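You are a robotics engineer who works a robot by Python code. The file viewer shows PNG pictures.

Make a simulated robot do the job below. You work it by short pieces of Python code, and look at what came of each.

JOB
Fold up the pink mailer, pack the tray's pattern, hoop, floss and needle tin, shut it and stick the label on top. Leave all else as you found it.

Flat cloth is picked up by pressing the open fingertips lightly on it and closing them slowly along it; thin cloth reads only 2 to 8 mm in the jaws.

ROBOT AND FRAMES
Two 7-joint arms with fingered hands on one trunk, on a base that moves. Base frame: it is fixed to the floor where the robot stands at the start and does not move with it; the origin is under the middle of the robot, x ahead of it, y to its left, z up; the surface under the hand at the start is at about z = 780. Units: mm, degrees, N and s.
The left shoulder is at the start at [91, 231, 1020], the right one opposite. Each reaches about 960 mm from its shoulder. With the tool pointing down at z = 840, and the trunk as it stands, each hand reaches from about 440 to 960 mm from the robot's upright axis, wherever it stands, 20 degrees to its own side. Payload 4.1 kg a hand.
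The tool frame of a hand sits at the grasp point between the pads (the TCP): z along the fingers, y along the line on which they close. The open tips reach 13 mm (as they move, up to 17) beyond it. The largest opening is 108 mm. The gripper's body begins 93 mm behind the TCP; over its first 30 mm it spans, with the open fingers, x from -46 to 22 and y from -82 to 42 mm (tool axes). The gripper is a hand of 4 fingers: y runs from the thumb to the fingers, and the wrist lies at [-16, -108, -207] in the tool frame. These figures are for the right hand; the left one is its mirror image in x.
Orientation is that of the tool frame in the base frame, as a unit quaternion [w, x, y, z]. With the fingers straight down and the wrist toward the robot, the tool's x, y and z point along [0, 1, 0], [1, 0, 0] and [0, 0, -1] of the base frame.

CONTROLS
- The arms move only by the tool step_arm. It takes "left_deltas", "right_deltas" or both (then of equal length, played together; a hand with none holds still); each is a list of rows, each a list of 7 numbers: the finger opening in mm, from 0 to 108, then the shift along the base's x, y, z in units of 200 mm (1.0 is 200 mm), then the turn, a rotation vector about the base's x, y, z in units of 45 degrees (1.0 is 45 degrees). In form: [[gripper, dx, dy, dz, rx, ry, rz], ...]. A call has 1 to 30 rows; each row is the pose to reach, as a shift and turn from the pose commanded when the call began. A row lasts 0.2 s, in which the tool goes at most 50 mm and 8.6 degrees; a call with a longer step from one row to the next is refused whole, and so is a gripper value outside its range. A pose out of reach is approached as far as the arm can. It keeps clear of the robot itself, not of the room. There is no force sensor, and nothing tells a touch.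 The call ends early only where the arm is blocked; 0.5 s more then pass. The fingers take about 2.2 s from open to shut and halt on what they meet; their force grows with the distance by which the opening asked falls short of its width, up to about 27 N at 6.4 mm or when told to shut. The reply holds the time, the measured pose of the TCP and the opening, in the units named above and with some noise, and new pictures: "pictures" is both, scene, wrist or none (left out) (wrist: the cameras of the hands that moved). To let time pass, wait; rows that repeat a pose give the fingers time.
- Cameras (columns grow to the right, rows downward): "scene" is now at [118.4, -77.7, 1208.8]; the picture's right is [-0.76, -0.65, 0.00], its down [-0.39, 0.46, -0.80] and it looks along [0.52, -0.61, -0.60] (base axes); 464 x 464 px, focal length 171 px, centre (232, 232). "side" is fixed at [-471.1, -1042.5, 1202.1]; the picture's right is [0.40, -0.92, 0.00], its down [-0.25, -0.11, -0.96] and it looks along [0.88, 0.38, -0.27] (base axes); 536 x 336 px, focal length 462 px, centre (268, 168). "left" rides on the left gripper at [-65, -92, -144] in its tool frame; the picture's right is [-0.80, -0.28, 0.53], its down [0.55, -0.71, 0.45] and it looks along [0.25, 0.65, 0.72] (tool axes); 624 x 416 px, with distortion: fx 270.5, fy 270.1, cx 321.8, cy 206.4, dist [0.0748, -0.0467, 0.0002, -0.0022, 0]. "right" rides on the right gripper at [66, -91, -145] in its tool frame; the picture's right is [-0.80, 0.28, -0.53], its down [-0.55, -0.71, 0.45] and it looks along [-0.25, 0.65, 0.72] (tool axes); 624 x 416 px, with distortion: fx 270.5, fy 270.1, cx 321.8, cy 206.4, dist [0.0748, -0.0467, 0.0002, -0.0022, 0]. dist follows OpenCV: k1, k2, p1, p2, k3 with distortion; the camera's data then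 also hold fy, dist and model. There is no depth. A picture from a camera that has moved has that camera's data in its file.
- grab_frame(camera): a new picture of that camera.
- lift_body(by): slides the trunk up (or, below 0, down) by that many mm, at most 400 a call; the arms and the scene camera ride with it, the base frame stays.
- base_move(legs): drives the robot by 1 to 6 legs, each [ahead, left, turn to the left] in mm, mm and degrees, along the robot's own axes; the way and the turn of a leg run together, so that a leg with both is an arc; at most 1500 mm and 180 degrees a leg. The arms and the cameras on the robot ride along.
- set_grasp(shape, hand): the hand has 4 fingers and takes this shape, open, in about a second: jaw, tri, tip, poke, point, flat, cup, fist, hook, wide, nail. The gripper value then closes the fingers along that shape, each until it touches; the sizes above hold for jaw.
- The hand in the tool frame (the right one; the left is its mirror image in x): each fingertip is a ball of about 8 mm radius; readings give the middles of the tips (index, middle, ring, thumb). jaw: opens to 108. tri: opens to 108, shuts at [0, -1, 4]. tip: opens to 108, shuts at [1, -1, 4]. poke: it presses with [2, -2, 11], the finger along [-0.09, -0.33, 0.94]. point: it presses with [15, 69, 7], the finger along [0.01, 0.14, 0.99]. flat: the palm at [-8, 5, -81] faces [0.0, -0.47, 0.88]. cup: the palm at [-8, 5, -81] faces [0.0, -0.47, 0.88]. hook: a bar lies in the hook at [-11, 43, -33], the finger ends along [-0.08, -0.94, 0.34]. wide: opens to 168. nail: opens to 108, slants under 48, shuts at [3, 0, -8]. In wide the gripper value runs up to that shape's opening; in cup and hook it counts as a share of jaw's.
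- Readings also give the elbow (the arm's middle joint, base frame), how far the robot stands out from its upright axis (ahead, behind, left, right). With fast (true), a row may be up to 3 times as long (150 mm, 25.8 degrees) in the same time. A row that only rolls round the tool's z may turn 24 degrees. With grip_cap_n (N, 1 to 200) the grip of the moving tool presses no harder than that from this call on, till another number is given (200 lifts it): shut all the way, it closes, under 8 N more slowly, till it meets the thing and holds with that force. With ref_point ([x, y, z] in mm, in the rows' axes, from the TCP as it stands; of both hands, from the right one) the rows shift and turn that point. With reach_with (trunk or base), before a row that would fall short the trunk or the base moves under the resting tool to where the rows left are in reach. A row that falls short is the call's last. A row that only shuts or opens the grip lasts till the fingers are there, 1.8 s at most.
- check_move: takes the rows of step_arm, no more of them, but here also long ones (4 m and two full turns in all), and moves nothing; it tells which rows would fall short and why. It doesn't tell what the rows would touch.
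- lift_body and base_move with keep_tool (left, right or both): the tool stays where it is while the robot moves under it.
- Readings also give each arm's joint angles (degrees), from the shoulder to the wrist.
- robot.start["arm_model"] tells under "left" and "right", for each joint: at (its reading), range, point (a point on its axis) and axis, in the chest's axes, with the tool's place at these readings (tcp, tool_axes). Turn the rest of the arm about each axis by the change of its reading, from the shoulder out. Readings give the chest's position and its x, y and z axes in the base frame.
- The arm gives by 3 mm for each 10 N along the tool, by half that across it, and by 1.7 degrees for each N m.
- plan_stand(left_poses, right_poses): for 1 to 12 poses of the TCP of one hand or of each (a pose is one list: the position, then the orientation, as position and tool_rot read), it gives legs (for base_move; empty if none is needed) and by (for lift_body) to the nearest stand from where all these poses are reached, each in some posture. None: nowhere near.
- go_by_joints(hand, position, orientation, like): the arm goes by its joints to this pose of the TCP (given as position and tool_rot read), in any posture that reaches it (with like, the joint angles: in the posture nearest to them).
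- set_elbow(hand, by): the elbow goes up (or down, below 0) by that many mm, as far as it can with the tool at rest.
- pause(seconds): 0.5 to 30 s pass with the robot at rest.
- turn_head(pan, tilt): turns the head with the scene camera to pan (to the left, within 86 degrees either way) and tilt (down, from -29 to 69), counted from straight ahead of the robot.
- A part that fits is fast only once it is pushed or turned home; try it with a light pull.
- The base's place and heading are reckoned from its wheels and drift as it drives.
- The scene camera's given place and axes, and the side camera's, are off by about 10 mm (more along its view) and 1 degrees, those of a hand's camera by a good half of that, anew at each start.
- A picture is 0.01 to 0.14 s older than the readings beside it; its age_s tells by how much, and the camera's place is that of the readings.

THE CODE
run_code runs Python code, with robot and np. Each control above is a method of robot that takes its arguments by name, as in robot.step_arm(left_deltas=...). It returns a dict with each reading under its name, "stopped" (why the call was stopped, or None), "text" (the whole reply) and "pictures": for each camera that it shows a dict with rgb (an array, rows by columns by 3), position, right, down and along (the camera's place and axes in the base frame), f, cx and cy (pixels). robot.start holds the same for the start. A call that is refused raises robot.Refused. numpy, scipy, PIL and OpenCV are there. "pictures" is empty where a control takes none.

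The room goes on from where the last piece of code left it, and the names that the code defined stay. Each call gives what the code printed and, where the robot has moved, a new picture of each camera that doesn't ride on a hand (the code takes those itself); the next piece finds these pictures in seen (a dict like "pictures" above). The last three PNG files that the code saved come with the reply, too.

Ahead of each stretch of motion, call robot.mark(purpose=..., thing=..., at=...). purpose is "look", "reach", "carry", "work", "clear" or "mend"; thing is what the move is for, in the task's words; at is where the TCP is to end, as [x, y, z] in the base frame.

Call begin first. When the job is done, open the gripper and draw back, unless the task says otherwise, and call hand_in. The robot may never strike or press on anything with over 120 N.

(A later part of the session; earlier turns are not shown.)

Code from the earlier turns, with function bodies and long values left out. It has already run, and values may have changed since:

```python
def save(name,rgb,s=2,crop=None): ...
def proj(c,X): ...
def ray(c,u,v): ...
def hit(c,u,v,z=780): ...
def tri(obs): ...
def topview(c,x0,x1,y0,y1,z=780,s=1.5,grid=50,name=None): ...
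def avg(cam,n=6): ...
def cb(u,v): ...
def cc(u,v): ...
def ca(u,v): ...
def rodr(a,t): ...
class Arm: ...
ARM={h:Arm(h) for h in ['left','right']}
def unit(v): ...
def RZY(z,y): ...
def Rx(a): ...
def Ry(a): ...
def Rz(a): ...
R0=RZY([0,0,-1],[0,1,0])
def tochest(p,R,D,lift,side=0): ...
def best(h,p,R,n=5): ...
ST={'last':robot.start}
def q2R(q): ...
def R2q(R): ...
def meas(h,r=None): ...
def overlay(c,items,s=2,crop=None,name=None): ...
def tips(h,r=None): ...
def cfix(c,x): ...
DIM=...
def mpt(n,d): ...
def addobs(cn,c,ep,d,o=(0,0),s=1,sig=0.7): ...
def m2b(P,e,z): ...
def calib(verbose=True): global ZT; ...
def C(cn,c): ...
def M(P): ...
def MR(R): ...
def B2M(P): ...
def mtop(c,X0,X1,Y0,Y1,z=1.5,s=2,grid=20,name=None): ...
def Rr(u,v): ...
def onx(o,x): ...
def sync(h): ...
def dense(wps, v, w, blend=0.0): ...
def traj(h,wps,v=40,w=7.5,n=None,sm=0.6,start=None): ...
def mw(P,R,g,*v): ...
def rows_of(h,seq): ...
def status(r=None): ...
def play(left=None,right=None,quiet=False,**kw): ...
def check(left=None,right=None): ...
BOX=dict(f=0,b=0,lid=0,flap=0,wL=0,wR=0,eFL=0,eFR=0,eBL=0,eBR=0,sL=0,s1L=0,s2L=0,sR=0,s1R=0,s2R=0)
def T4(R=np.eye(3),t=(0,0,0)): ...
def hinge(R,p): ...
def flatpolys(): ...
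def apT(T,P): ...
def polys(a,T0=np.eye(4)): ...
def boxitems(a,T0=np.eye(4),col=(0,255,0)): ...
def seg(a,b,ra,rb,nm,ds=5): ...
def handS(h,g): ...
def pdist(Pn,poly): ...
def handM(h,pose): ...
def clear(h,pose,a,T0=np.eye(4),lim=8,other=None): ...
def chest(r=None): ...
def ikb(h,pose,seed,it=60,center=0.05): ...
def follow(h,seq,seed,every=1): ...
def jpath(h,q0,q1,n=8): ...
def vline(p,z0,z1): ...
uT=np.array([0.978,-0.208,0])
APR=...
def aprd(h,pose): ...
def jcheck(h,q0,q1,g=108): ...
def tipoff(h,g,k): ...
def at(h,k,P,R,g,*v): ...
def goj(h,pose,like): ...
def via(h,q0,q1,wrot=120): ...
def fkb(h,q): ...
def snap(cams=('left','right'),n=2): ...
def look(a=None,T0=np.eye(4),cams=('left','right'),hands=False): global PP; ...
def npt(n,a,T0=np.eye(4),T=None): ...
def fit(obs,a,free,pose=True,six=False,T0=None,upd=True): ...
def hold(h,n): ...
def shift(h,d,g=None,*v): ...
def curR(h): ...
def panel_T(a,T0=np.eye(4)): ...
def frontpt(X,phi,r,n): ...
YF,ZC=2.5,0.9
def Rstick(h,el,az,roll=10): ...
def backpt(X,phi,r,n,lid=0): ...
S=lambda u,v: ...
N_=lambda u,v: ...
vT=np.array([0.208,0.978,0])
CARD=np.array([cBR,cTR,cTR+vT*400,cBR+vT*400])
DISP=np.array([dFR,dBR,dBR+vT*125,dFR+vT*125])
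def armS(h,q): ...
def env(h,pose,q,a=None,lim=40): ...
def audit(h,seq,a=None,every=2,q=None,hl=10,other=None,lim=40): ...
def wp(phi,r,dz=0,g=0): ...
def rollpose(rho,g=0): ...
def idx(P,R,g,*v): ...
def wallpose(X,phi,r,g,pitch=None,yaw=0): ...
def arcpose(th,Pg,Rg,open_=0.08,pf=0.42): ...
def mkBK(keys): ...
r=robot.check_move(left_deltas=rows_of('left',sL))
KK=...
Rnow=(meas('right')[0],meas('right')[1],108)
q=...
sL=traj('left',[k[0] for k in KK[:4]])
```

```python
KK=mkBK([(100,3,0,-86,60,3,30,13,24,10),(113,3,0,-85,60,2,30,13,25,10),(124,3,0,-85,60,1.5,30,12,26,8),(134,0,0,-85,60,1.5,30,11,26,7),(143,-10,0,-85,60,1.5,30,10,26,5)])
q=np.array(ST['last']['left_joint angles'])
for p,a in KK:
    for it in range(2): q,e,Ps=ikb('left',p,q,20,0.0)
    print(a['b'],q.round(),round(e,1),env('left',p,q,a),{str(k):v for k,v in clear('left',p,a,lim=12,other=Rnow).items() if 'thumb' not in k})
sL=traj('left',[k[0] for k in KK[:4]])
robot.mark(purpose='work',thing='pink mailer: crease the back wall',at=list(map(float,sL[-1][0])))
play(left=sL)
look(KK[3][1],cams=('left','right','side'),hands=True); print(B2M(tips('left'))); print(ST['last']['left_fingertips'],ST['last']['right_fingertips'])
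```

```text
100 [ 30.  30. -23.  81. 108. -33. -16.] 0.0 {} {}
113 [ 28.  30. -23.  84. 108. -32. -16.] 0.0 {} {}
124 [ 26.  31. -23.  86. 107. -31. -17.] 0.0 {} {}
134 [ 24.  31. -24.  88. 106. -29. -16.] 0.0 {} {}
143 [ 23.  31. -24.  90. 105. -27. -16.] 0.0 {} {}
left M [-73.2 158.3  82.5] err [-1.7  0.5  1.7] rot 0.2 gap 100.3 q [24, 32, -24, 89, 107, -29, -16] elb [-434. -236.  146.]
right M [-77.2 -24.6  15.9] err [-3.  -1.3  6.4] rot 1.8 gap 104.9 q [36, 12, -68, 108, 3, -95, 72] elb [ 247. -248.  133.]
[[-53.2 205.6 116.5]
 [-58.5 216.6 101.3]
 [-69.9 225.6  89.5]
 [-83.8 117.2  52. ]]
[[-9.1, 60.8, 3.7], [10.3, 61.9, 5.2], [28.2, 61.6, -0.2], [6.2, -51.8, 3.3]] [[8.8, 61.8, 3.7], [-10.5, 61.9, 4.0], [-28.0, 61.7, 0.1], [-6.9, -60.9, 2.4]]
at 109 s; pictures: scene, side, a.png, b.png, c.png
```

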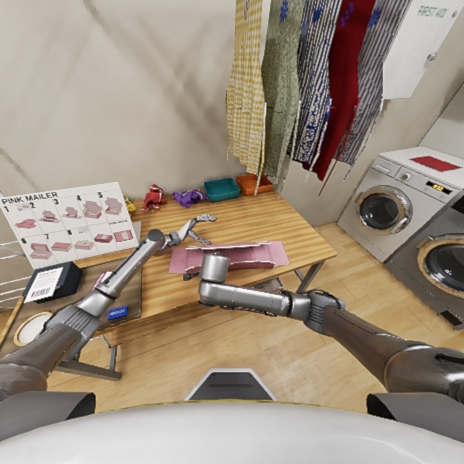

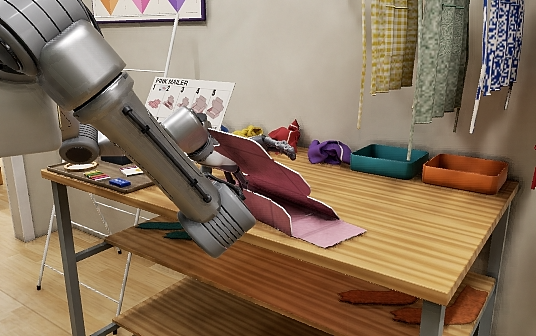

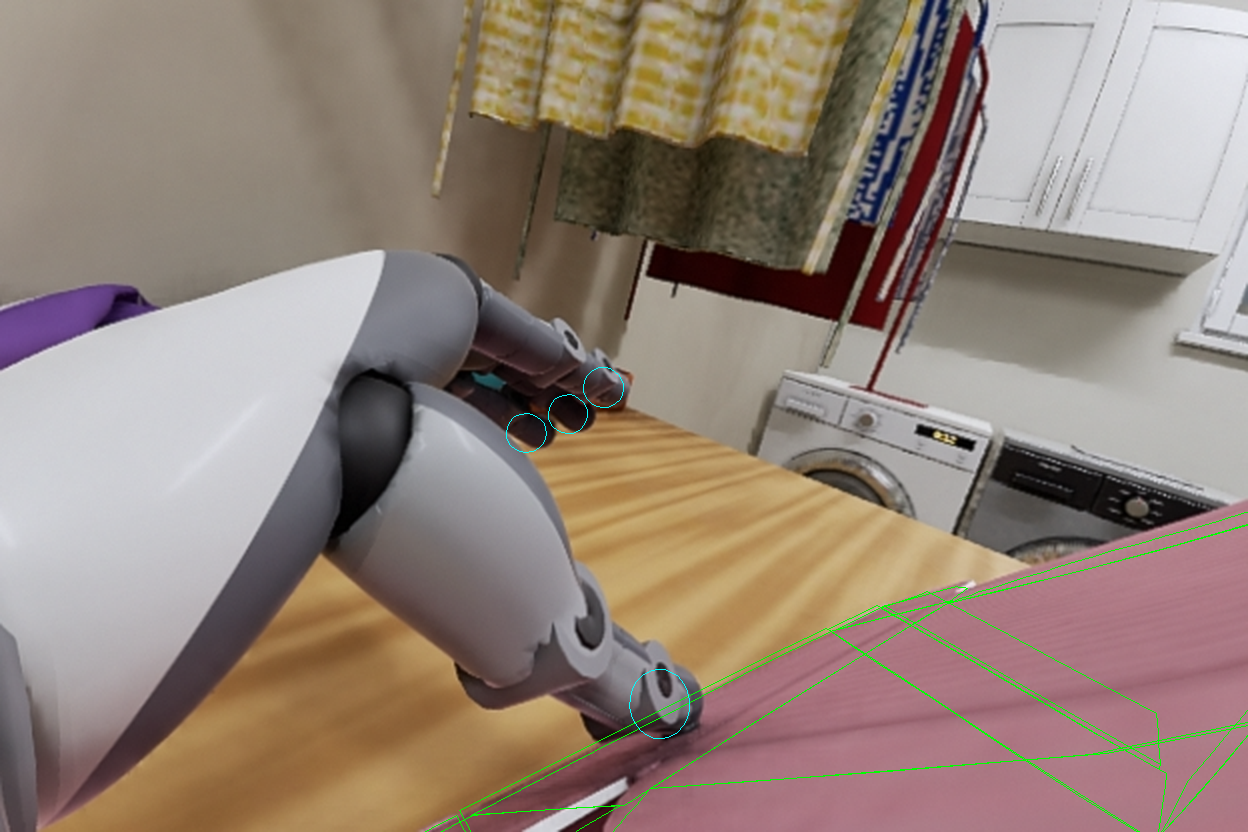

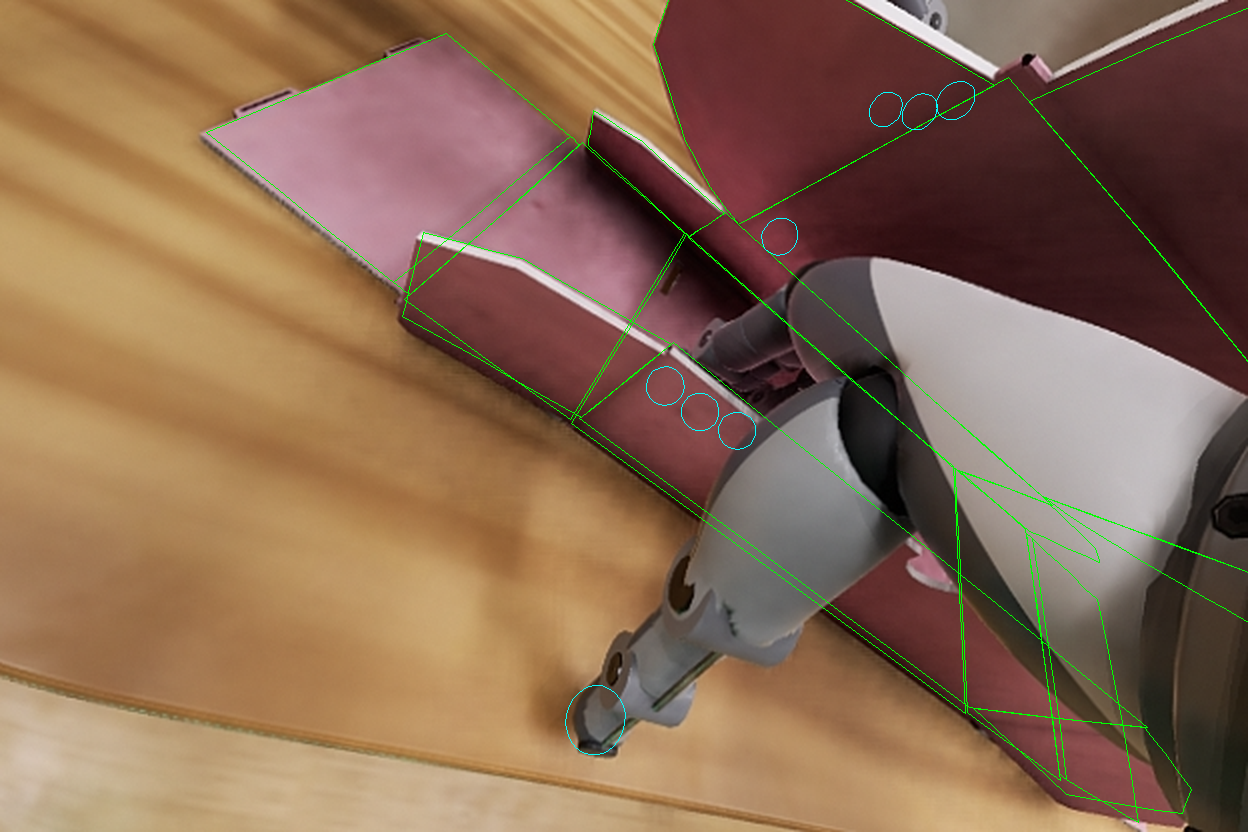

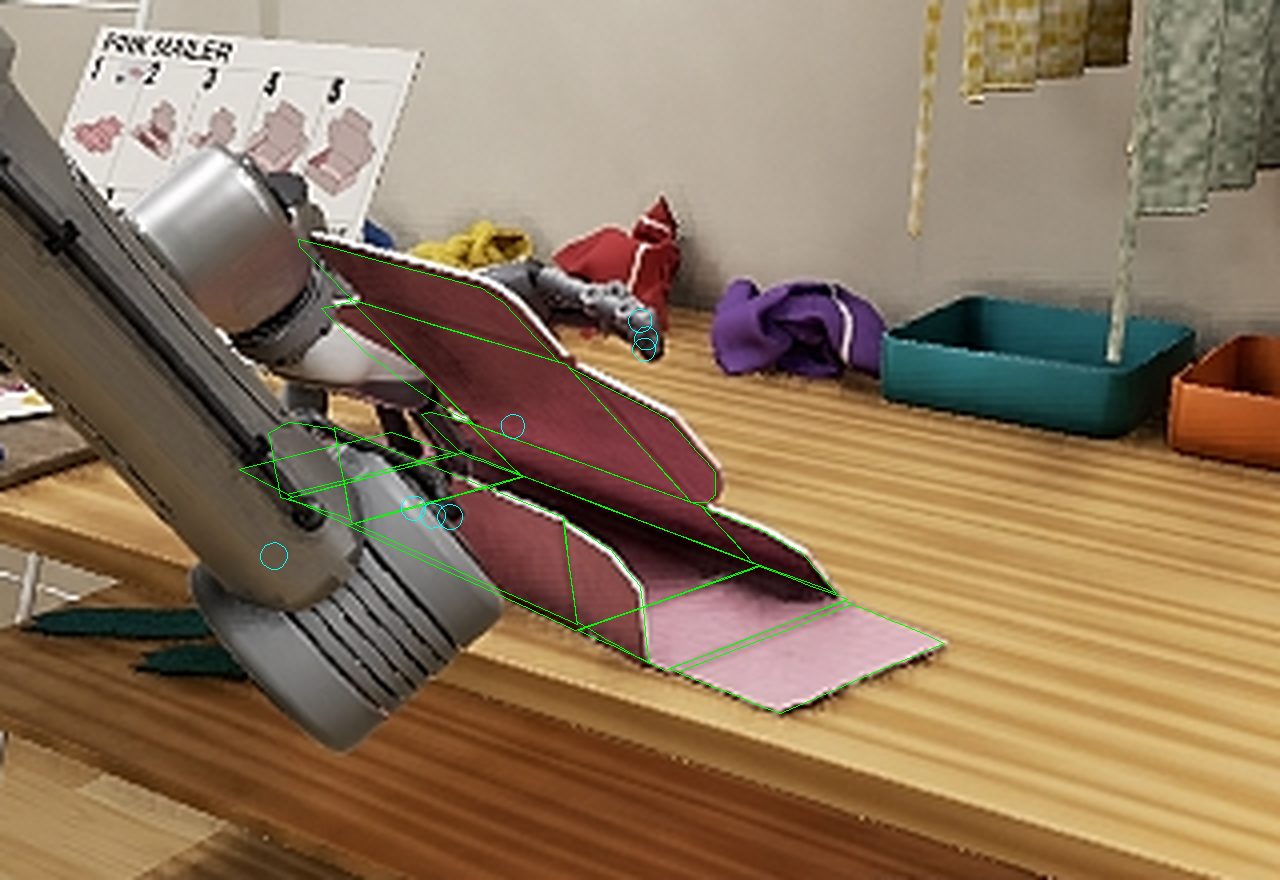

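```python
KK=mkBK([(139,-6,0,-85,60,1.5,30,11,26,5),(145,-12,0,-85,60,1.5,30,10,26,4)])
sL=traj('left',[k[0] for k in KK])
robot.mark(purpose='work',thing='pink mailer: crease the back wall',at=list(map(float,sL[-1][0])))
play(left=sL)
ST['last']=robot.pause(seconds=3)
look(KK[1][1],cams=('left','right','side'),hands=True); print(B2M(tips('left'))); print(ST['last']['left_fingertips'],ST['last']['right_fingertips']); status()
```

```text
left M [-74.2 151.3  74.8] err [-1.9  1.1  2.5] rot 0.4 gap 99.2 q [23, 32, -24, 90, 106, -28, -16] elb [-439. -247.  139.]
right M [-77.2 -24.6  15.8] err [-3.  -1.3  6.3] rot 1.8 gap 104.9 q [36, 12, -68, 108, 3, -95, 72] elb [ 247. -248.  133.]
[[-54.8 198.8 108.1]
 [-60.4 209.6  92.9]
 [-71.9 218.4  81.1]
 [-83.  111.9  47.1]]
[[-9.1, 60.8, 3.7], [10.3, 61.9, 5.2], [28.2, 61.6, -0.2], [4.7, -48.2, 3.5]] [[8.8, 61.8, 3.7], [-10.5, 61.9, 4.0], [-28.0, 61.7, 0.1], [-6.9, -60.9, 2.4]]
left M [-74.3 151.   74.5] err [-2.   0.8  2.2] rot 0.5 gap 99.5 q [23, 32, -24, 90, 106, -28, -15] elb [-435. -245.  142.]
right M [-77.2 -24.6  16.1] err [-3.  -1.3  6.6] rot 1.9 gap 104.9 q [36, 12, -68, 108, 3, -95, 72] elb [ 247. -248.  133.]
at 113 s; pictures: scene, side, a.png, b.png, c.png
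```

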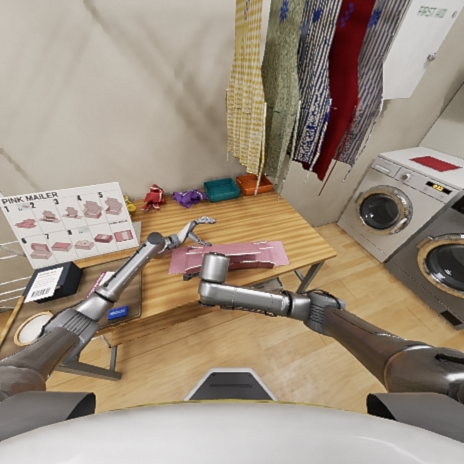

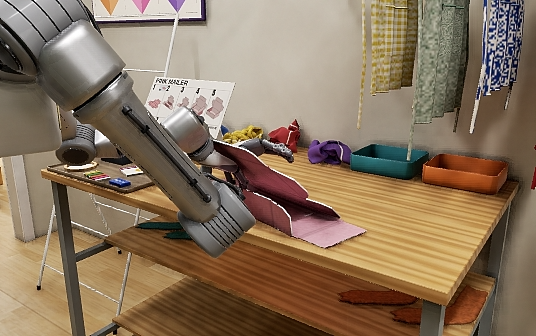

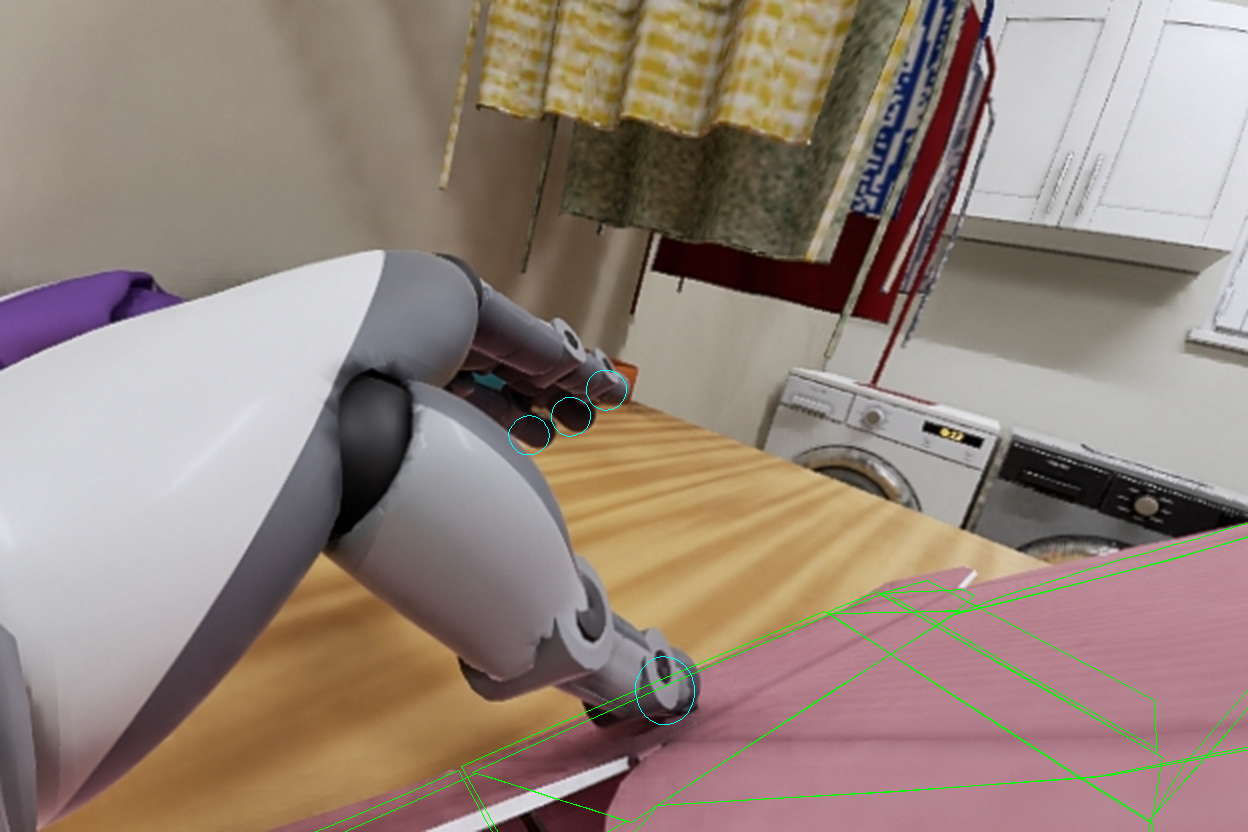

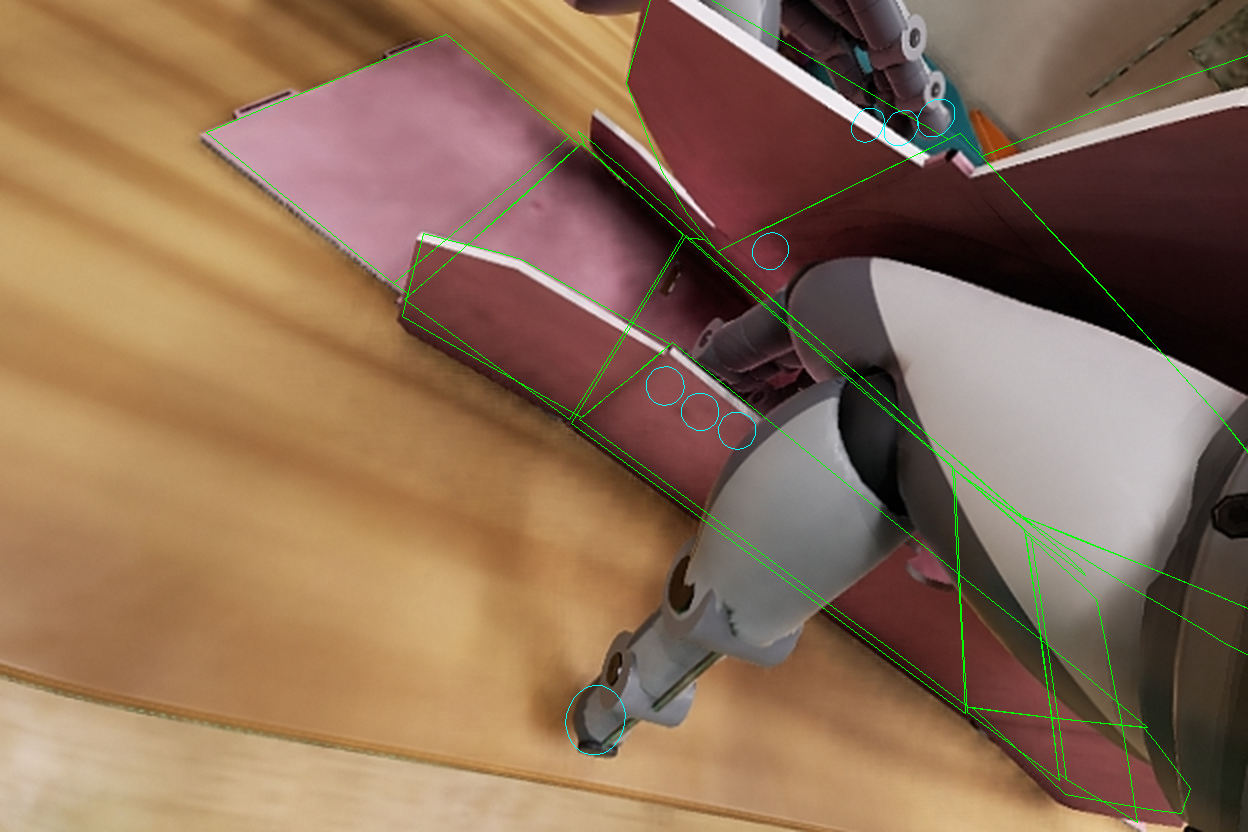

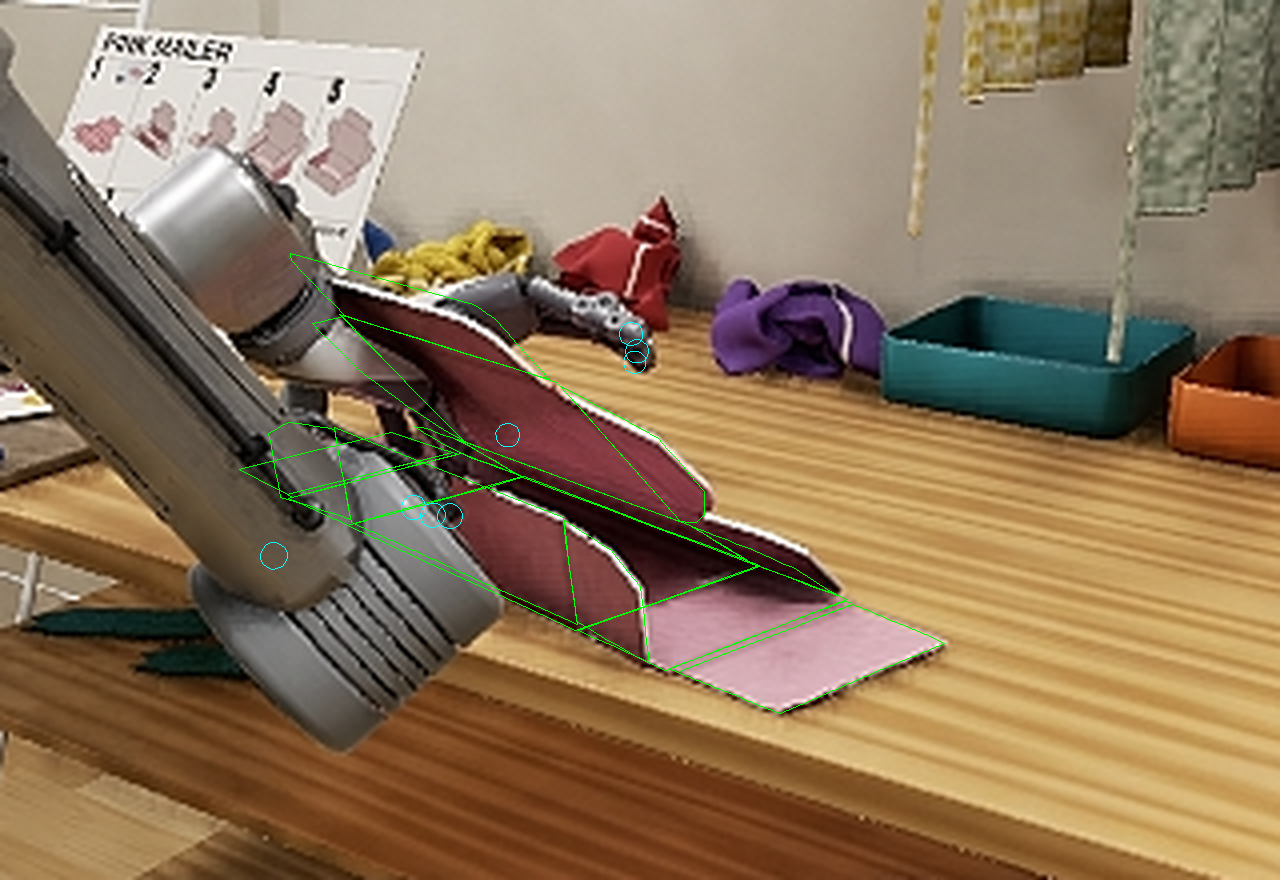

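```python
obs=[('left',PP['left'],{'LeB4-':(630,757)},(0,0),2),
     ('right',PP['right'],{'LiF':(202,132),'LiB':(446,34),'LeB2-':(597,110),'LeF2':(421,233),'LeF3':(522,260),'Lw1':(627,82),'Lw3':(922,166)},(0,0),2),
     ('side',PP['side'],{'RiF':(780,711),'RiB':(946,643),'ReB2-':(808,549),'ReB4-':(706,514),'Rw2-':(658,437)},(130,70),4)]
a=dict(BOX); a.update(b=140,lid=0,wL=0,eBL=-5,eBR=-5)
fit(obs,a,['b','lid','eBL','eBR','wL'],upd=False)
```

```text
pose [ 476.3 -564.7  -25.9] shift in M [ 0.2 -1.8] dth -0.1 {'b': np.float64(135.2), 'lid': np.float64(4.7), 'eBL': np.float64(-2.1), 'eBR': np.float64(-3.8), 'wL': np.float64(2.6)} 
 rms 0.95 [(('left', 'LeB4-'), [-3.3, 0.2])]
at 113 s; pictures: none, as the robot has not moved
```

```python
sL=traj('left',[shift('left',[0,-5,-8],None,4)])
play(left=sL)
ST['last']=robot.pause(seconds=2.5)
a=dict(BOX); a.update(b=142,lid=0,wL=0)
look(a,cams=('left','right','side'),hands=True); t=B2M(tips('left'))[3]; print(t); print(ST['last']['left_fingertips']); status()
v=t[1:]-[DIM['D']-YF,ZC]; print(np.degrees(np.arctan2(v[1],v[0])+np.arcsin(8.9/np.linalg.norm(v))),np.linalg.norm(v),ZC,YF)
```

```text
left M [-74.8 145.3  69.3] err [-2.5  0.1  5. ] rot 0.7 gap 97.4 q [22, 32, -24, 90, 106, -28, -16] elb [-436. -249.  139.]
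right M [-77.4 -24.7  15.7] err [-3.2 -1.4  6.2] rot 1.9 gap 104.8 q [36, 12, -68, 108, 3, -95, 72] elb [ 247. -248.  133.]
[-82.5 112.8  43.8]
[[-9.1, 60.8, 3.7], [10.3, 61.9, 5.2], [28.2, 61.6, -0.2], [5.2, -42.2, 3.3]]
left M [-74.7 146.5  68.8] err [-2.4  1.3  4.5] rot 0.5 gap 96.4 q [22, 31, -24, 90, 106, -28, -16] elb [-437. -246.  137.]
right M [-75.1 -23.5  16.9] err [-0.9 -0.3  7.4] rot 1.9 gap 104.7 q [36, 12, -68, 108, 3, -95, 72] elb [ 247. -248.  133.]
139.32324144528408 56.17133055726815 0.9 2.5
at 119 s; pictures: scene, side, a.png, b.png, c.png
```

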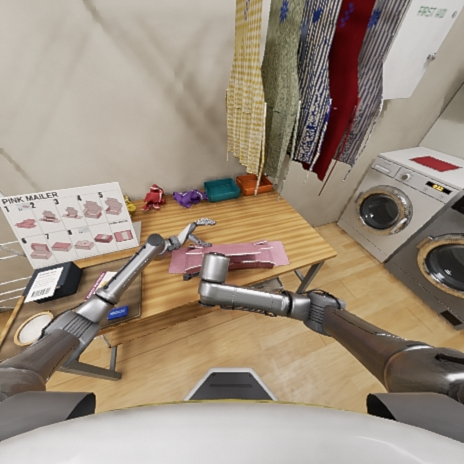

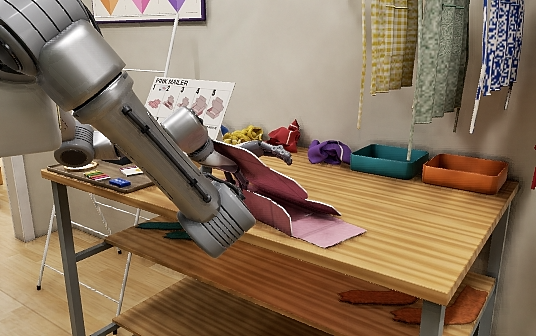

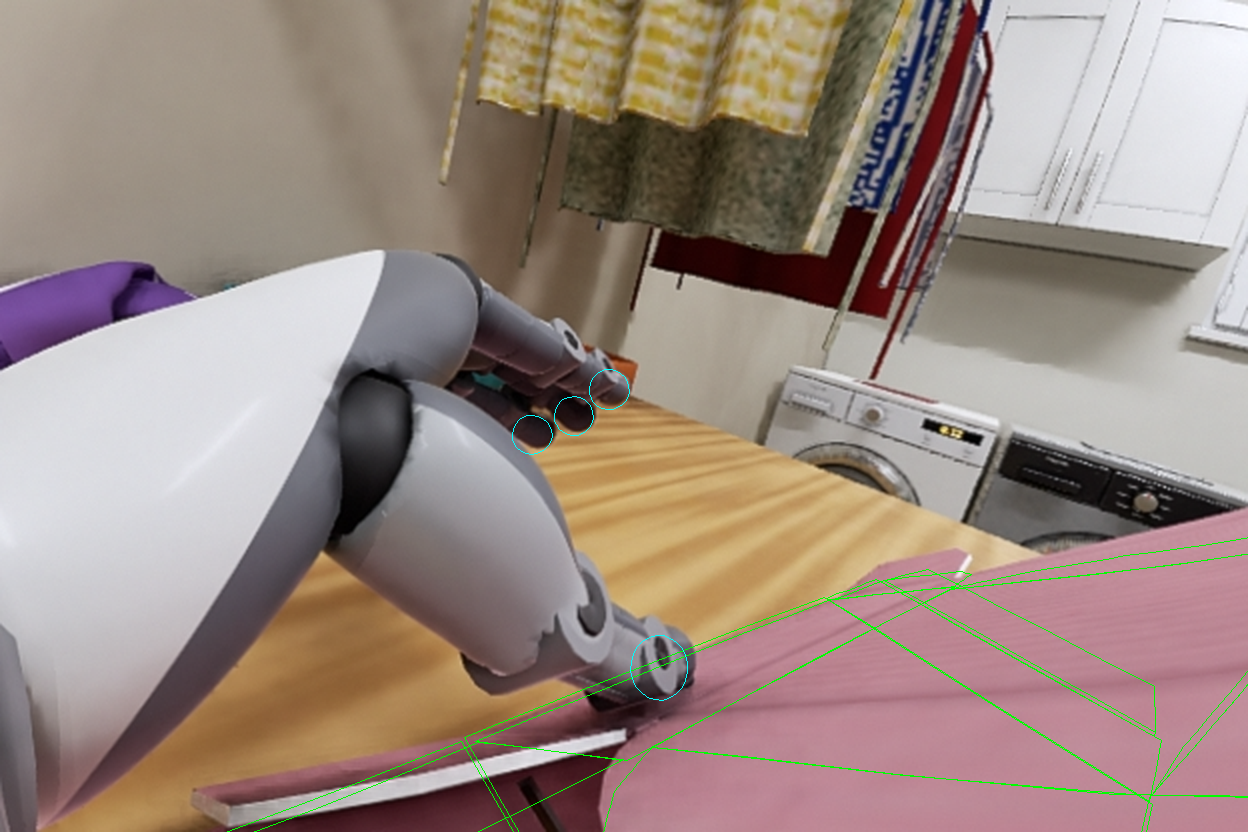

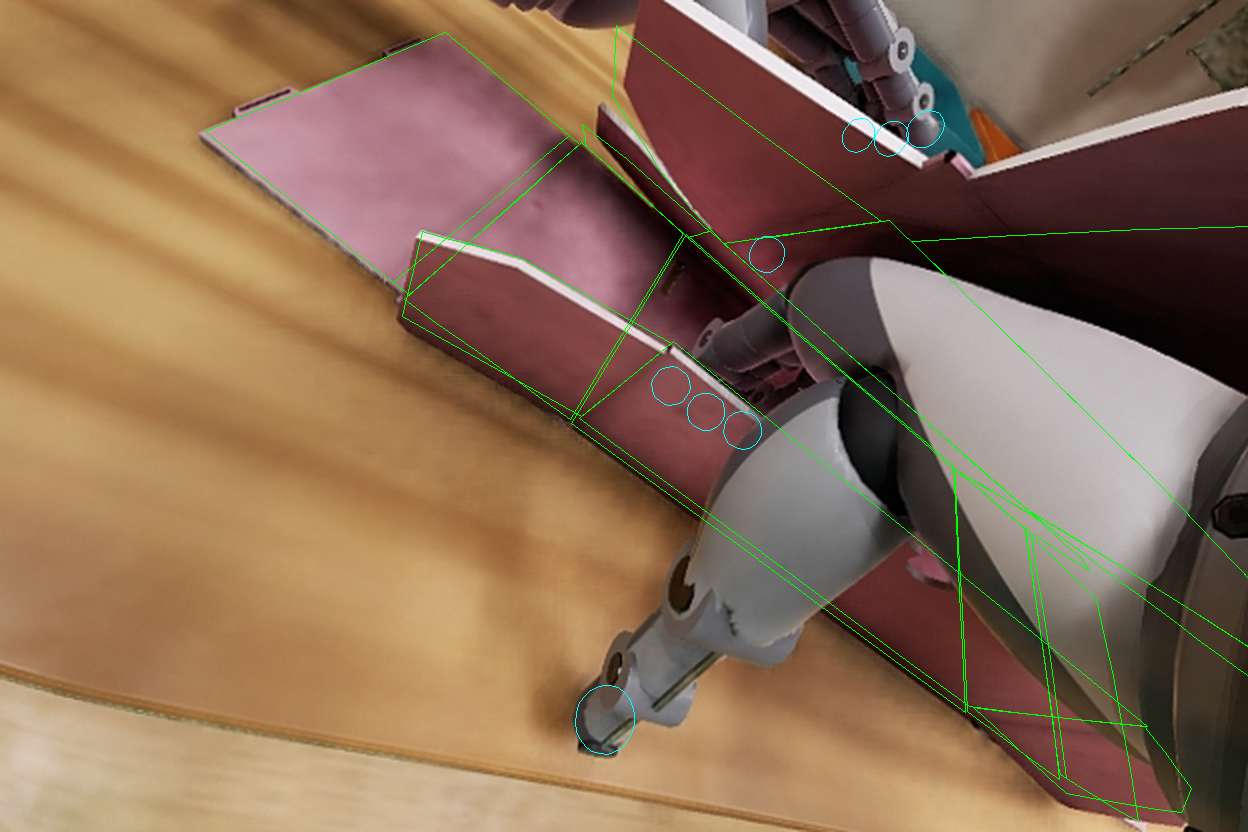

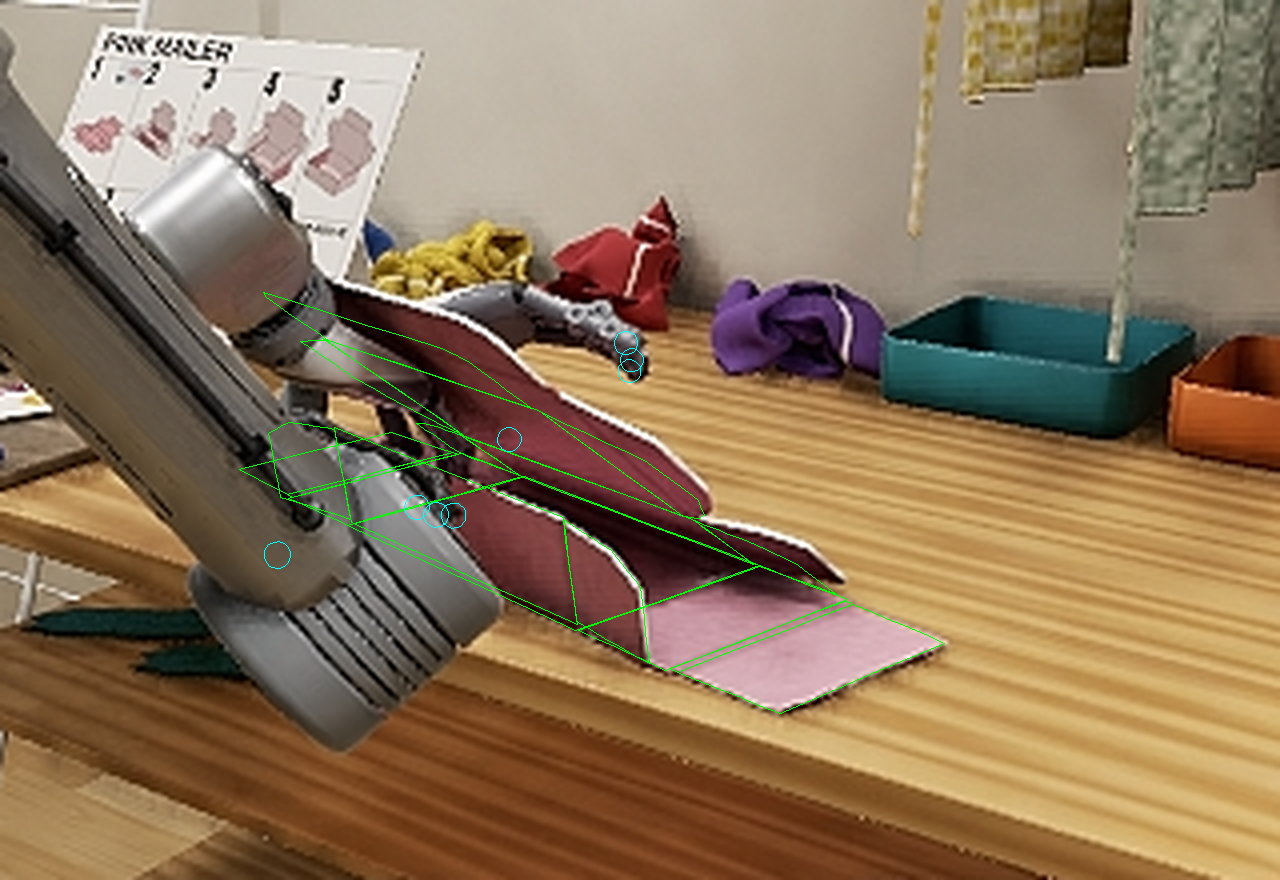

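```python
print(uT,vT,APR.shape)
U=np.c_[APR@uT,APR@vT,APR[:,2]]
import itertools
for z0,z1 in [(900,960),(960,1020),(1020,1080),(1080,1140),(1140,1300)]:
    m=(U[:,2]>=z0)&(U[:,2]<z1)
    if m.any(): print(z0,z1,np.unique((U[m][:,:2]/10).round()*10,axis=0).astype(int).tolist())
print('card',np.c_[CARD@uT,CARD@vT,CARD[:,2]].round()); print('disp',np.c_[DISP@uT,DISP@vT,DISP[:,2]].round())
print('blank',M([0,0,0])@uT,M([0,0,0])@vT)
r=ST['last']; rp=np.array(r['robot x, y, heading'][:2]+[0]); print('robot',rp@uT,rp@vT,r['robot x, y, heading'],r['stands out'])
sc=avg('scene',4); overlay(C('scene',sc),[('ball',p,(0,255,0),6) for p in APR[::2]],3,(100,0,400,330),'a.png')
sd=avg('side',4); overlay(C('side',sd),[('ball',p,(0,255,0),6) for p in APR[::2]],2.5,None,'b.png');
```

```text
[ 1.  -0.2  0. ] [0.2 1.  0. ] (965, 3)
900 960 [[800, -780]]
960 1020 [[800, -910], [800, -780], [800, -650]]
1020 1080 [[800, -910], [800, -780], [800, -650], [830, -910], [830, -780], [830, -650], [860, -910], [860, -780], [860, -650], [890, -910], [890, -780], [890, -650], [920, -910], [920, -780], [920, -650], [950, -910], [950, -780], [950, -650], [980, -910], [980, -780], [980, -650], [1010, -910], [1010, -780], [1010, -650], [1040, -910], [1040, -780], [1040, -650], [1070, -910], [1070, -780], [1070, -650], [1100, -910], [1100, -780], [1100, -650]]
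1080 1140 [[800, -910], [800, -780], [800, -650], [830, -910], [830, -780], [830, -650], [860, -910], [860, -780], [860, -650], [890, -910], [890, -780], [890, -650], [920, -910], [920, -780], [920, -650], [950, -910], [950, -780], [950, -650], [980, -910], [980, -780], [980, -650], [1010, -910], [1010, -780], [1010, -650], [1040, -910], [1040, -780], [1040, -650], [1070, -910], [1070, -780], [1070, -650], [1100, -910], [1100, -780], [1100, -650]]
1140 1300 [[800, -910], [800, -780], [800, -650], [830, -910], [830, -780], [830, -650], [860, -910], [860, -780], [860, -650], [890, -910], [890, -780], [890, -650], [920, -910], [920, -780], [920, -650], [950, -910], [950, -780], [950, -650], [980, -910], [980, -780], [980, -650], [1010, -910], [1010, -780], [1010, -650], [1040, -910], [1040, -780], [1040, -650], [1070, -910], [1070, -780], [1070, -650], [1100, -910], [1100, -780], [1100, -650]]
card [[ 862.  -84.  781.]
 [1017.  -82. 1038.]
 [1017.  318. 1038.]
 [ 862.  316.  781.]]
disp [[688. 146. 865.]
 [786. 132. 865.]
 [786. 257. 865.]
 [688. 271. 865.]]
blank 585.0748702196192 -453.34952036028074
robot 76.52159999999999 -279.04979999999995 [16.8, -288.9, -31.3] [757.0, 289.0, 500.0, 329.0]
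at 122 s; pictures: a.png, b.png
```

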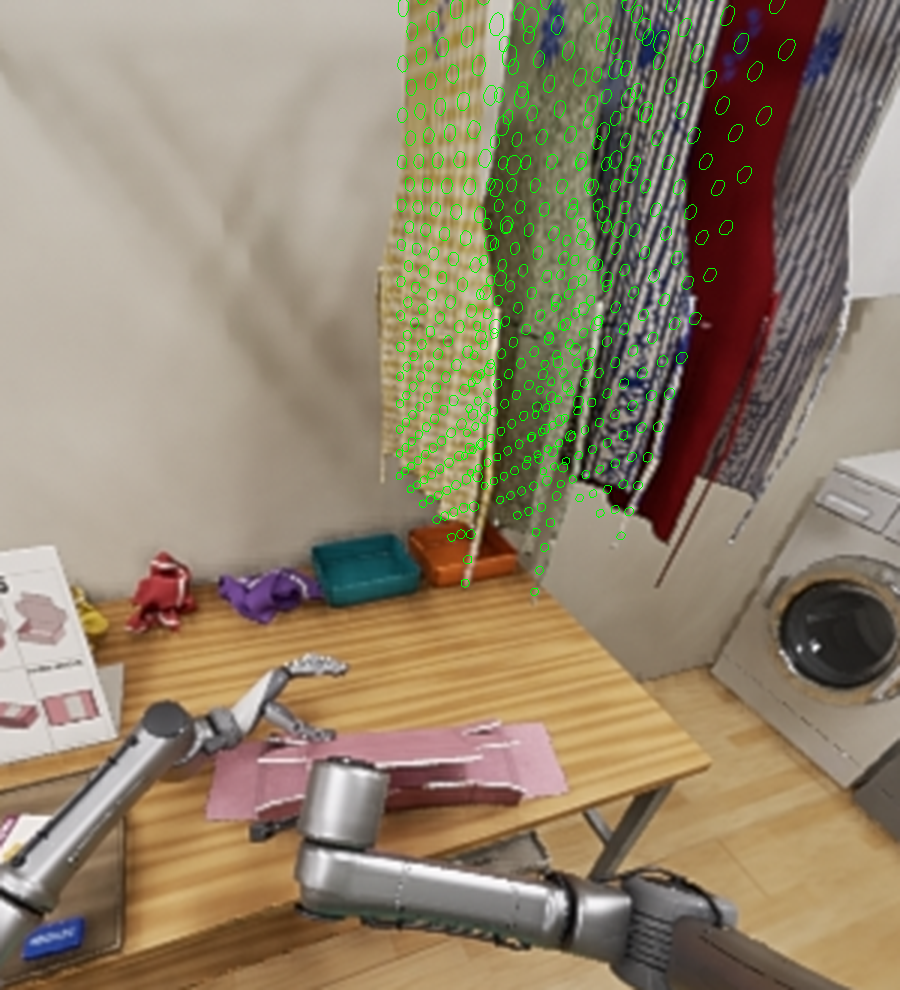

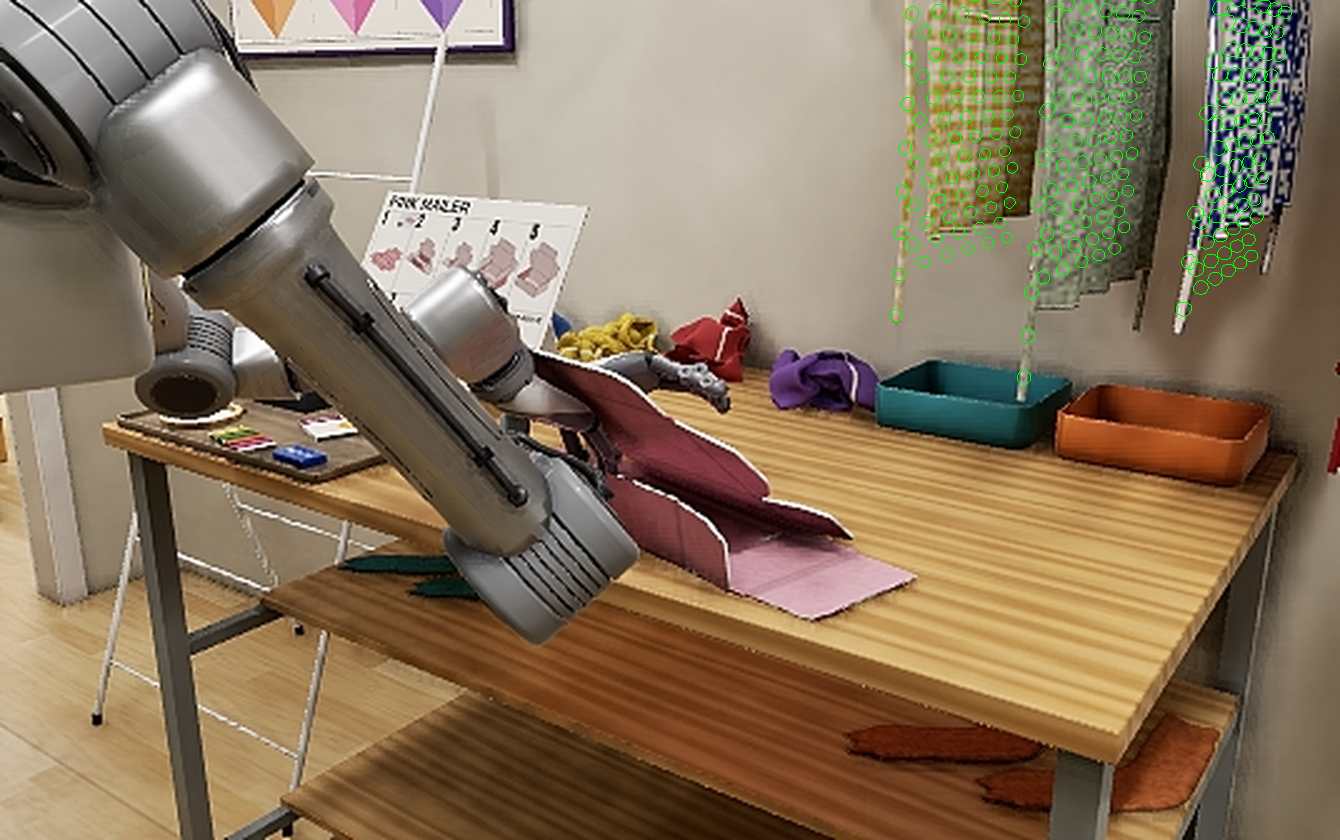

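```python
def RH(h,psi=90,pitch=0,roll=0):
    """hand with the wrist on its own side; psi=90: fingers face the box's middle; pitch>0: the tool's z leans toward the middle"""
    s=-1 if h=='left' else 1
    return Rz(s*psi)@Rx(pitch)@Ry(s*roll)@R0
def mir(h,P): return np.array([abs(1)*P[0]*(1 if h=='left' else -1),P[1],P[2]],float)
def ikS(h,P,R,stand,seed,cz=432):
    X,Y,th=stand; A=Rz(90+th); c=np.array([X,Y,cz+3])+A@[4,0,0]
    q,e,Ps=ARM[h].ik(A.T@(np.array(P)-c),A.T@R,seed,60,0.05); return q,e,c+Ps@A.T
KEY=[('pin',[-14,65,10],'index',90,0,108),('eB0',[-165,172,40],'index',90,0,108),('eB1',[-67,75,35],'index',90,0,108),('eF0',[-165,-53,40],'index',90,0,108),
     ('lift0',[-238,24,-12],'ring',60,40,108),('lift1',[-205,60,70],'ring',75,40,108),('up',[-125,94,115],'ring',90,25,108),('over',[-65,94,78],'ring',90,30,50),('pinch',[-103,94,40],'ring',90,0,0)]
for stand in [(0,-600,0),(0,-540,0),(-90,-540,-5.5),(-171,-385,-19)]:
    print(stand)
    for h in ['left','right']:
        q=np.array([50,40,-50,80,90,-62,-40.]) ; out=[]
        for nm,P,f,psi,pit,g in KEY:
            R=RH(h,psi,pit); p=mir(h,P)-R@tipoff(h,g,f)
            q,e,Ps=ikS(h,p,R,stand,q); print('  ',h,nm,q.round().astype(int).tolist(),'' if e<2 else 'ERR %.0f'%e,'elb',Ps[3].round(),'wr',Ps[5].round())
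print(ARM['right'].rng)
```

```text
(0, -600, 0)
   left pin [54, 32, -54, 77, 88, -64, -49]  elb [-368. -197.  266.] wr [-183.   90.  221.]
   left eB0 [67, 24, -38, 25, 91, -82, -87] ERR 14 elb [-298. -146.  339.] wr [-332.  186.  254.]
   left eB1 [53, 36, -48, 77, 90, -69, -53]  elb [-394. -204.  274.] wr [-236.  100.  246.]
   left eF0 [38, 58, -47, 107, 93, -63, -47]  elb [-528. -309.  291.] wr [-334.  -28.  251.]
   left lift0 [6, 29, 1, 87, 102, -62, -79]  elb [-424. -453.  105.] wr [-460. -118.   37.]
   left lift1 [20, 32, -1, 80, 106, -76, -75]  elb [-433. -362.  144.] wr [-456.  -20.  119.]
   left up [40, 37, -22, 76, 105, -79, -68]  elb [-431. -256.  230.] wr [-367.   82.  231.]
   left over [40, 28, -23, 74, 102, -74, -69]  elb [-379. -250.  199.] wr [-292.   82.  188.]
   left pinch [51, 36, -49, 83, 88, -68, -48]  elb [-399. -210.  268.] wr [-219.   82.  247.]
   right pin [53, 32, -53, 77, 88, -64, -50]  elb [ 366. -198.  267.] wr [183.  90. 221.]
   right eB0 [68, 24, -38, 24, 91, -82, -88] ERR 16 elb [ 292. -145.  342.] wr [332. 185. 254.]
   right eB1 [52, 36, -48, 77, 90, -69, -53]  elb [ 392. -205.  275.] wr [236. 100. 246.]
   right eF0 [38, 58, -46, 107, 93, -63, -48]  elb [ 525. -311.  292.] wr [334. -28. 251.]
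   right lift0 [6, 29, 1, 86, 102, -63, -79]  elb [ 420. -453.  107.] wr [ 460. -118.   37.]
   right lift1 [20, 32, -1, 80, 106, -77, -76]  elb [ 430. -362.  146.] wr [456. -20. 119.]
   right up [40, 37, -22, 75, 105, -79, -69]  elb [ 427. -257.  232.] wr [367.  82. 231.]
   right over [40, 28, -22, 74, 102, -74, -70]  elb [ 377. -251.  201.] wr [292.  82. 188.]
   right pinch [51, 36, -49, 82, 88, -68, -49]  elb [ 397. -211.  268.] wr [219.  82. 247.]
(0, -540, 0)
   left pin [49, 38, -57, 93, 84, -60, -39]  elb [-413. -163.  259.] wr [-183.   90.  221.]
   left eB0 [56, 38, -47, 61, 98, -75, -69]  elb [-405. -135.  302.] wr [-334.  197.  251.]
   left eB1 [49, 44, -54, 94, 89, -63, -43]  elb [-444. -172.  278.] wr [-236.  100.  246.]
   left eF0 [34, 64, -49, 119, 90, -57, -41]  elb [-557. -284.  308.] wr [-334.  -28.  251.]
   left lift0 [-3, 31, 1, 97, 103, -60, -78]  elb [-437. -455.  105.] wr [-460. -118.   37.]
   left lift1 [11, 34, 0, 93, 107, -74, -72]  elb [-451. -364.  130.] wr [-456.  -20.  119.]
   left up [32, 42, -21, 92, 105, -75, -62]  elb [-466. -247.  210.] wr [-367.   82.  231.]
   left over [31, 33, -24, 91, 101, -69, -62]  elb [-416. -238.  177.] wr [-292.   82.  188.]
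   left pinch [46, 42, -51, 98, 84, -65, -39]  elb [-440. -181.  260.] wr [-219.   82.  247.]
   right pin [49, 38, -57, 93, 84, -60, -39]  elb [ 411. -165.  260.] wr [183.  90. 221.]
   right eB0 [56, 38, -46, 61, 98, -75, -69]  elb [ 402. -136.  303.] wr [334. 197. 251.]
   right eB1 [49, 44, -53, 94, 89, -63, -44]  elb [ 442. -174.  279.] wr [236. 100. 246.]
   right eF0 [34, 64, -49, 119, 90, -57, -42]  elb [ 554. -286.  309.] wr [334. -28. 251.]
   right lift0 [-3, 30, 1, 96, 104, -61, -78]  elb [ 432. -454.  106.] wr [ 460. -118.   37.]
   right lift1 [11, 34, 0, 93, 107, -74, -72]  elb [ 447. -363.  132.] wr [456. -20. 119.]
   right up [32, 42, -21, 92, 106, -75, -63]  elb [ 463. -247.  212.] wr [367.  82. 231.]
   right over [31, 33, -24, 91, 101, -70, -63]  elb [ 414. -239.  178.] wr [292.  82. 188.]
   right pinch [46, 42, -50, 98, 85, -65, -40]  elb [ 438. -183.  260.] wr [219.  82. 247.]
(-90, -540, -5.5)
   left pin [50, 36, -59, 95, 77, -57, -28]  elb [-451. -123.  253.] wr [-183.   90.  221.]
   left eB0 [53, 41, -48, 73, 95, -68, -57]  elb [-477. -113.  294.] wr [-334.  197.  251.]
   left eB1 [49, 43, -56, 98, 83, -59, -32]  elb [-490. -130.  274.] wr [-236.  100.  246.]
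   left eF0 [34, 62, -54, 125, 78, -53, -25]  elb [-611. -227.  296.] wr [-334.  -28.  251.]
   left lift0 [-7, 35, -10, 106, 102, -41, -73]  elb [-541. -443.  118.] wr [-460. -118.   37.]
   left lift1 [5, 33, -4, 104, 101, -63, -66]  elb [-522. -358.  118.] wr [-456.  -20.  119.]
   left up [28, 41, -22, 101, 98, -67, -53]  elb [-526. -221.  193.] wr [-367.   82.  231.]
   left over [29, 32, -26, 97, 94, -62, -54]  elb [-470. -211.  164.] wr [-292.   82.  188.]
   left pinch [46, 40, -52, 101, 77, -62, -29]  elb [-481. -140.  249.] wr [-219.   82.  247.]
   right pin [50, 39, -54, 88, 90, -65, -51]  elb [ 357. -203.  267.] wr [183.  90. 221.]
   right eB0 [64, 30, -43, 36, 97, -83, -87]  elb [ 290. -135.  327.] wr [334. 197. 251.]
   right eB1 [50, 43, -50, 86, 95, -69, -56]  elb [ 379. -210.  283.] wr [236. 100. 246.]
   right eF0 [35, 63, -45, 109, 99, -65, -57]  elb [ 483. -332.  310.] wr [334. -28. 251.]
   right lift0 [6, 32, 5, 82, 107, -73, -84]  elb [ 361. -437.  117.] wr [ 460. -118.   37.]
   right lift1 [20, 37, -1, 77, 112, -83, -80]  elb [ 385. -353.  161.] wr [456. -20. 119.]
   right up [38, 42, -23, 79, 111, -83, -73]  elb [ 396. -260.  239.] wr [367.  82. 231.]
   right over [36, 34, -23, 80, 108, -78, -71]  elb [ 352. -256.  200.] wr [292.  82. 188.]
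   right pinch [48, 43, -50, 91, 92, -69, -52]  elb [ 382. -219.  273.] wr [219.  82. 247.]
(-171, -385, -19)
   left pin [35, 46, -65, 126, 44, -56, 10]  elb [-523.   49.  221.] wr [-183.   90.  221.]
   left eB0 [37, 69, -58, 121, 77, -44, -18]  elb [-628.   38.  334.] wr [-334.  197.  251.]
   left eB1 [36, 56, -64, 132, 50, -52, 9]  elb [-574.   49.  266.] wr [-236.  100.  246.]
   left eF0 [28, 75, -82, 142, 20, -43, 25] ERR 128 elb [-670.  -10.  334.] wr [-351.    6.  217.]
   left lift0 [-36, 37, -26, 111, -31, 21, 42]  elb [-634. -369.  176.] wr [-460. -118.   37.]
   left lift1 [-22, 56, -32, 118, -31, 20, 57]  elb [-695. -232.  220.] wr [-456.  -20.  119.]
   left up [28, 76, -71, 121, -37, 10, 86]  elb [-669.   -4.  345.] wr [-367.   82.  231.]
   left over [32, 62, -75, 115, -37, 4, 85]  elb [-609.   27.  278.] wr [-292.   82.  188.]
   left pinch [72, 58, -113, 129, 18, -26, 54]  elb [-510.  133.  416.] wr [-219.   82.  247.]
   right pin [47, 44, -60, 108, 89, -63, -49]  elb [ 368. -196.  267.] wr [183.  90. 221.]
   right eB0 [57, 41, -53, 71, 104, -79, -77]  elb [ 351. -141.  311.] wr [334. 197. 251.]
   right eB1 [49, 49, -58, 105, 97, -66, -56]  elb [ 388. -204.  296.] wr [236. 100. 246.]
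   right eF0 [34, 70, -50, 119, 103, -64, -65]  elb [ 447. -341.  338.] wr [334. -28. 251.]
   right lift0 [4, 37, -1, 84, 114, -81, -89]  elb [ 312. -413.  133.] wr [ 460. -118.   37.]
   right lift1 [17, 42, -9, 84, 120, -88, -84]  elb [ 352. -343.  172.] wr [456. -20. 119.]
   right up [34, 47, -29, 93, 118, -84, -74]  elb [ 385. -261.  241.] wr [367.  82. 231.]
   right over [31, 39, -30, 97, 113, -78, -71]  elb [ 348. -257.  196.] wr [292.  82. 188.]
   right pinch [45, 49, -56, 110, 93, -67, -51]  elb [ 387. -216.  280.] wr [219.  82. 247.]
[[ -66.  170.]
 [ -23.  147.]
 [-147.  147.]
 [   2.  144.]
 [-164.  164.]
 [-115.  115.]
 [-172.  172.]]
at 122 s; pictures: none, as the robot has not moved
```

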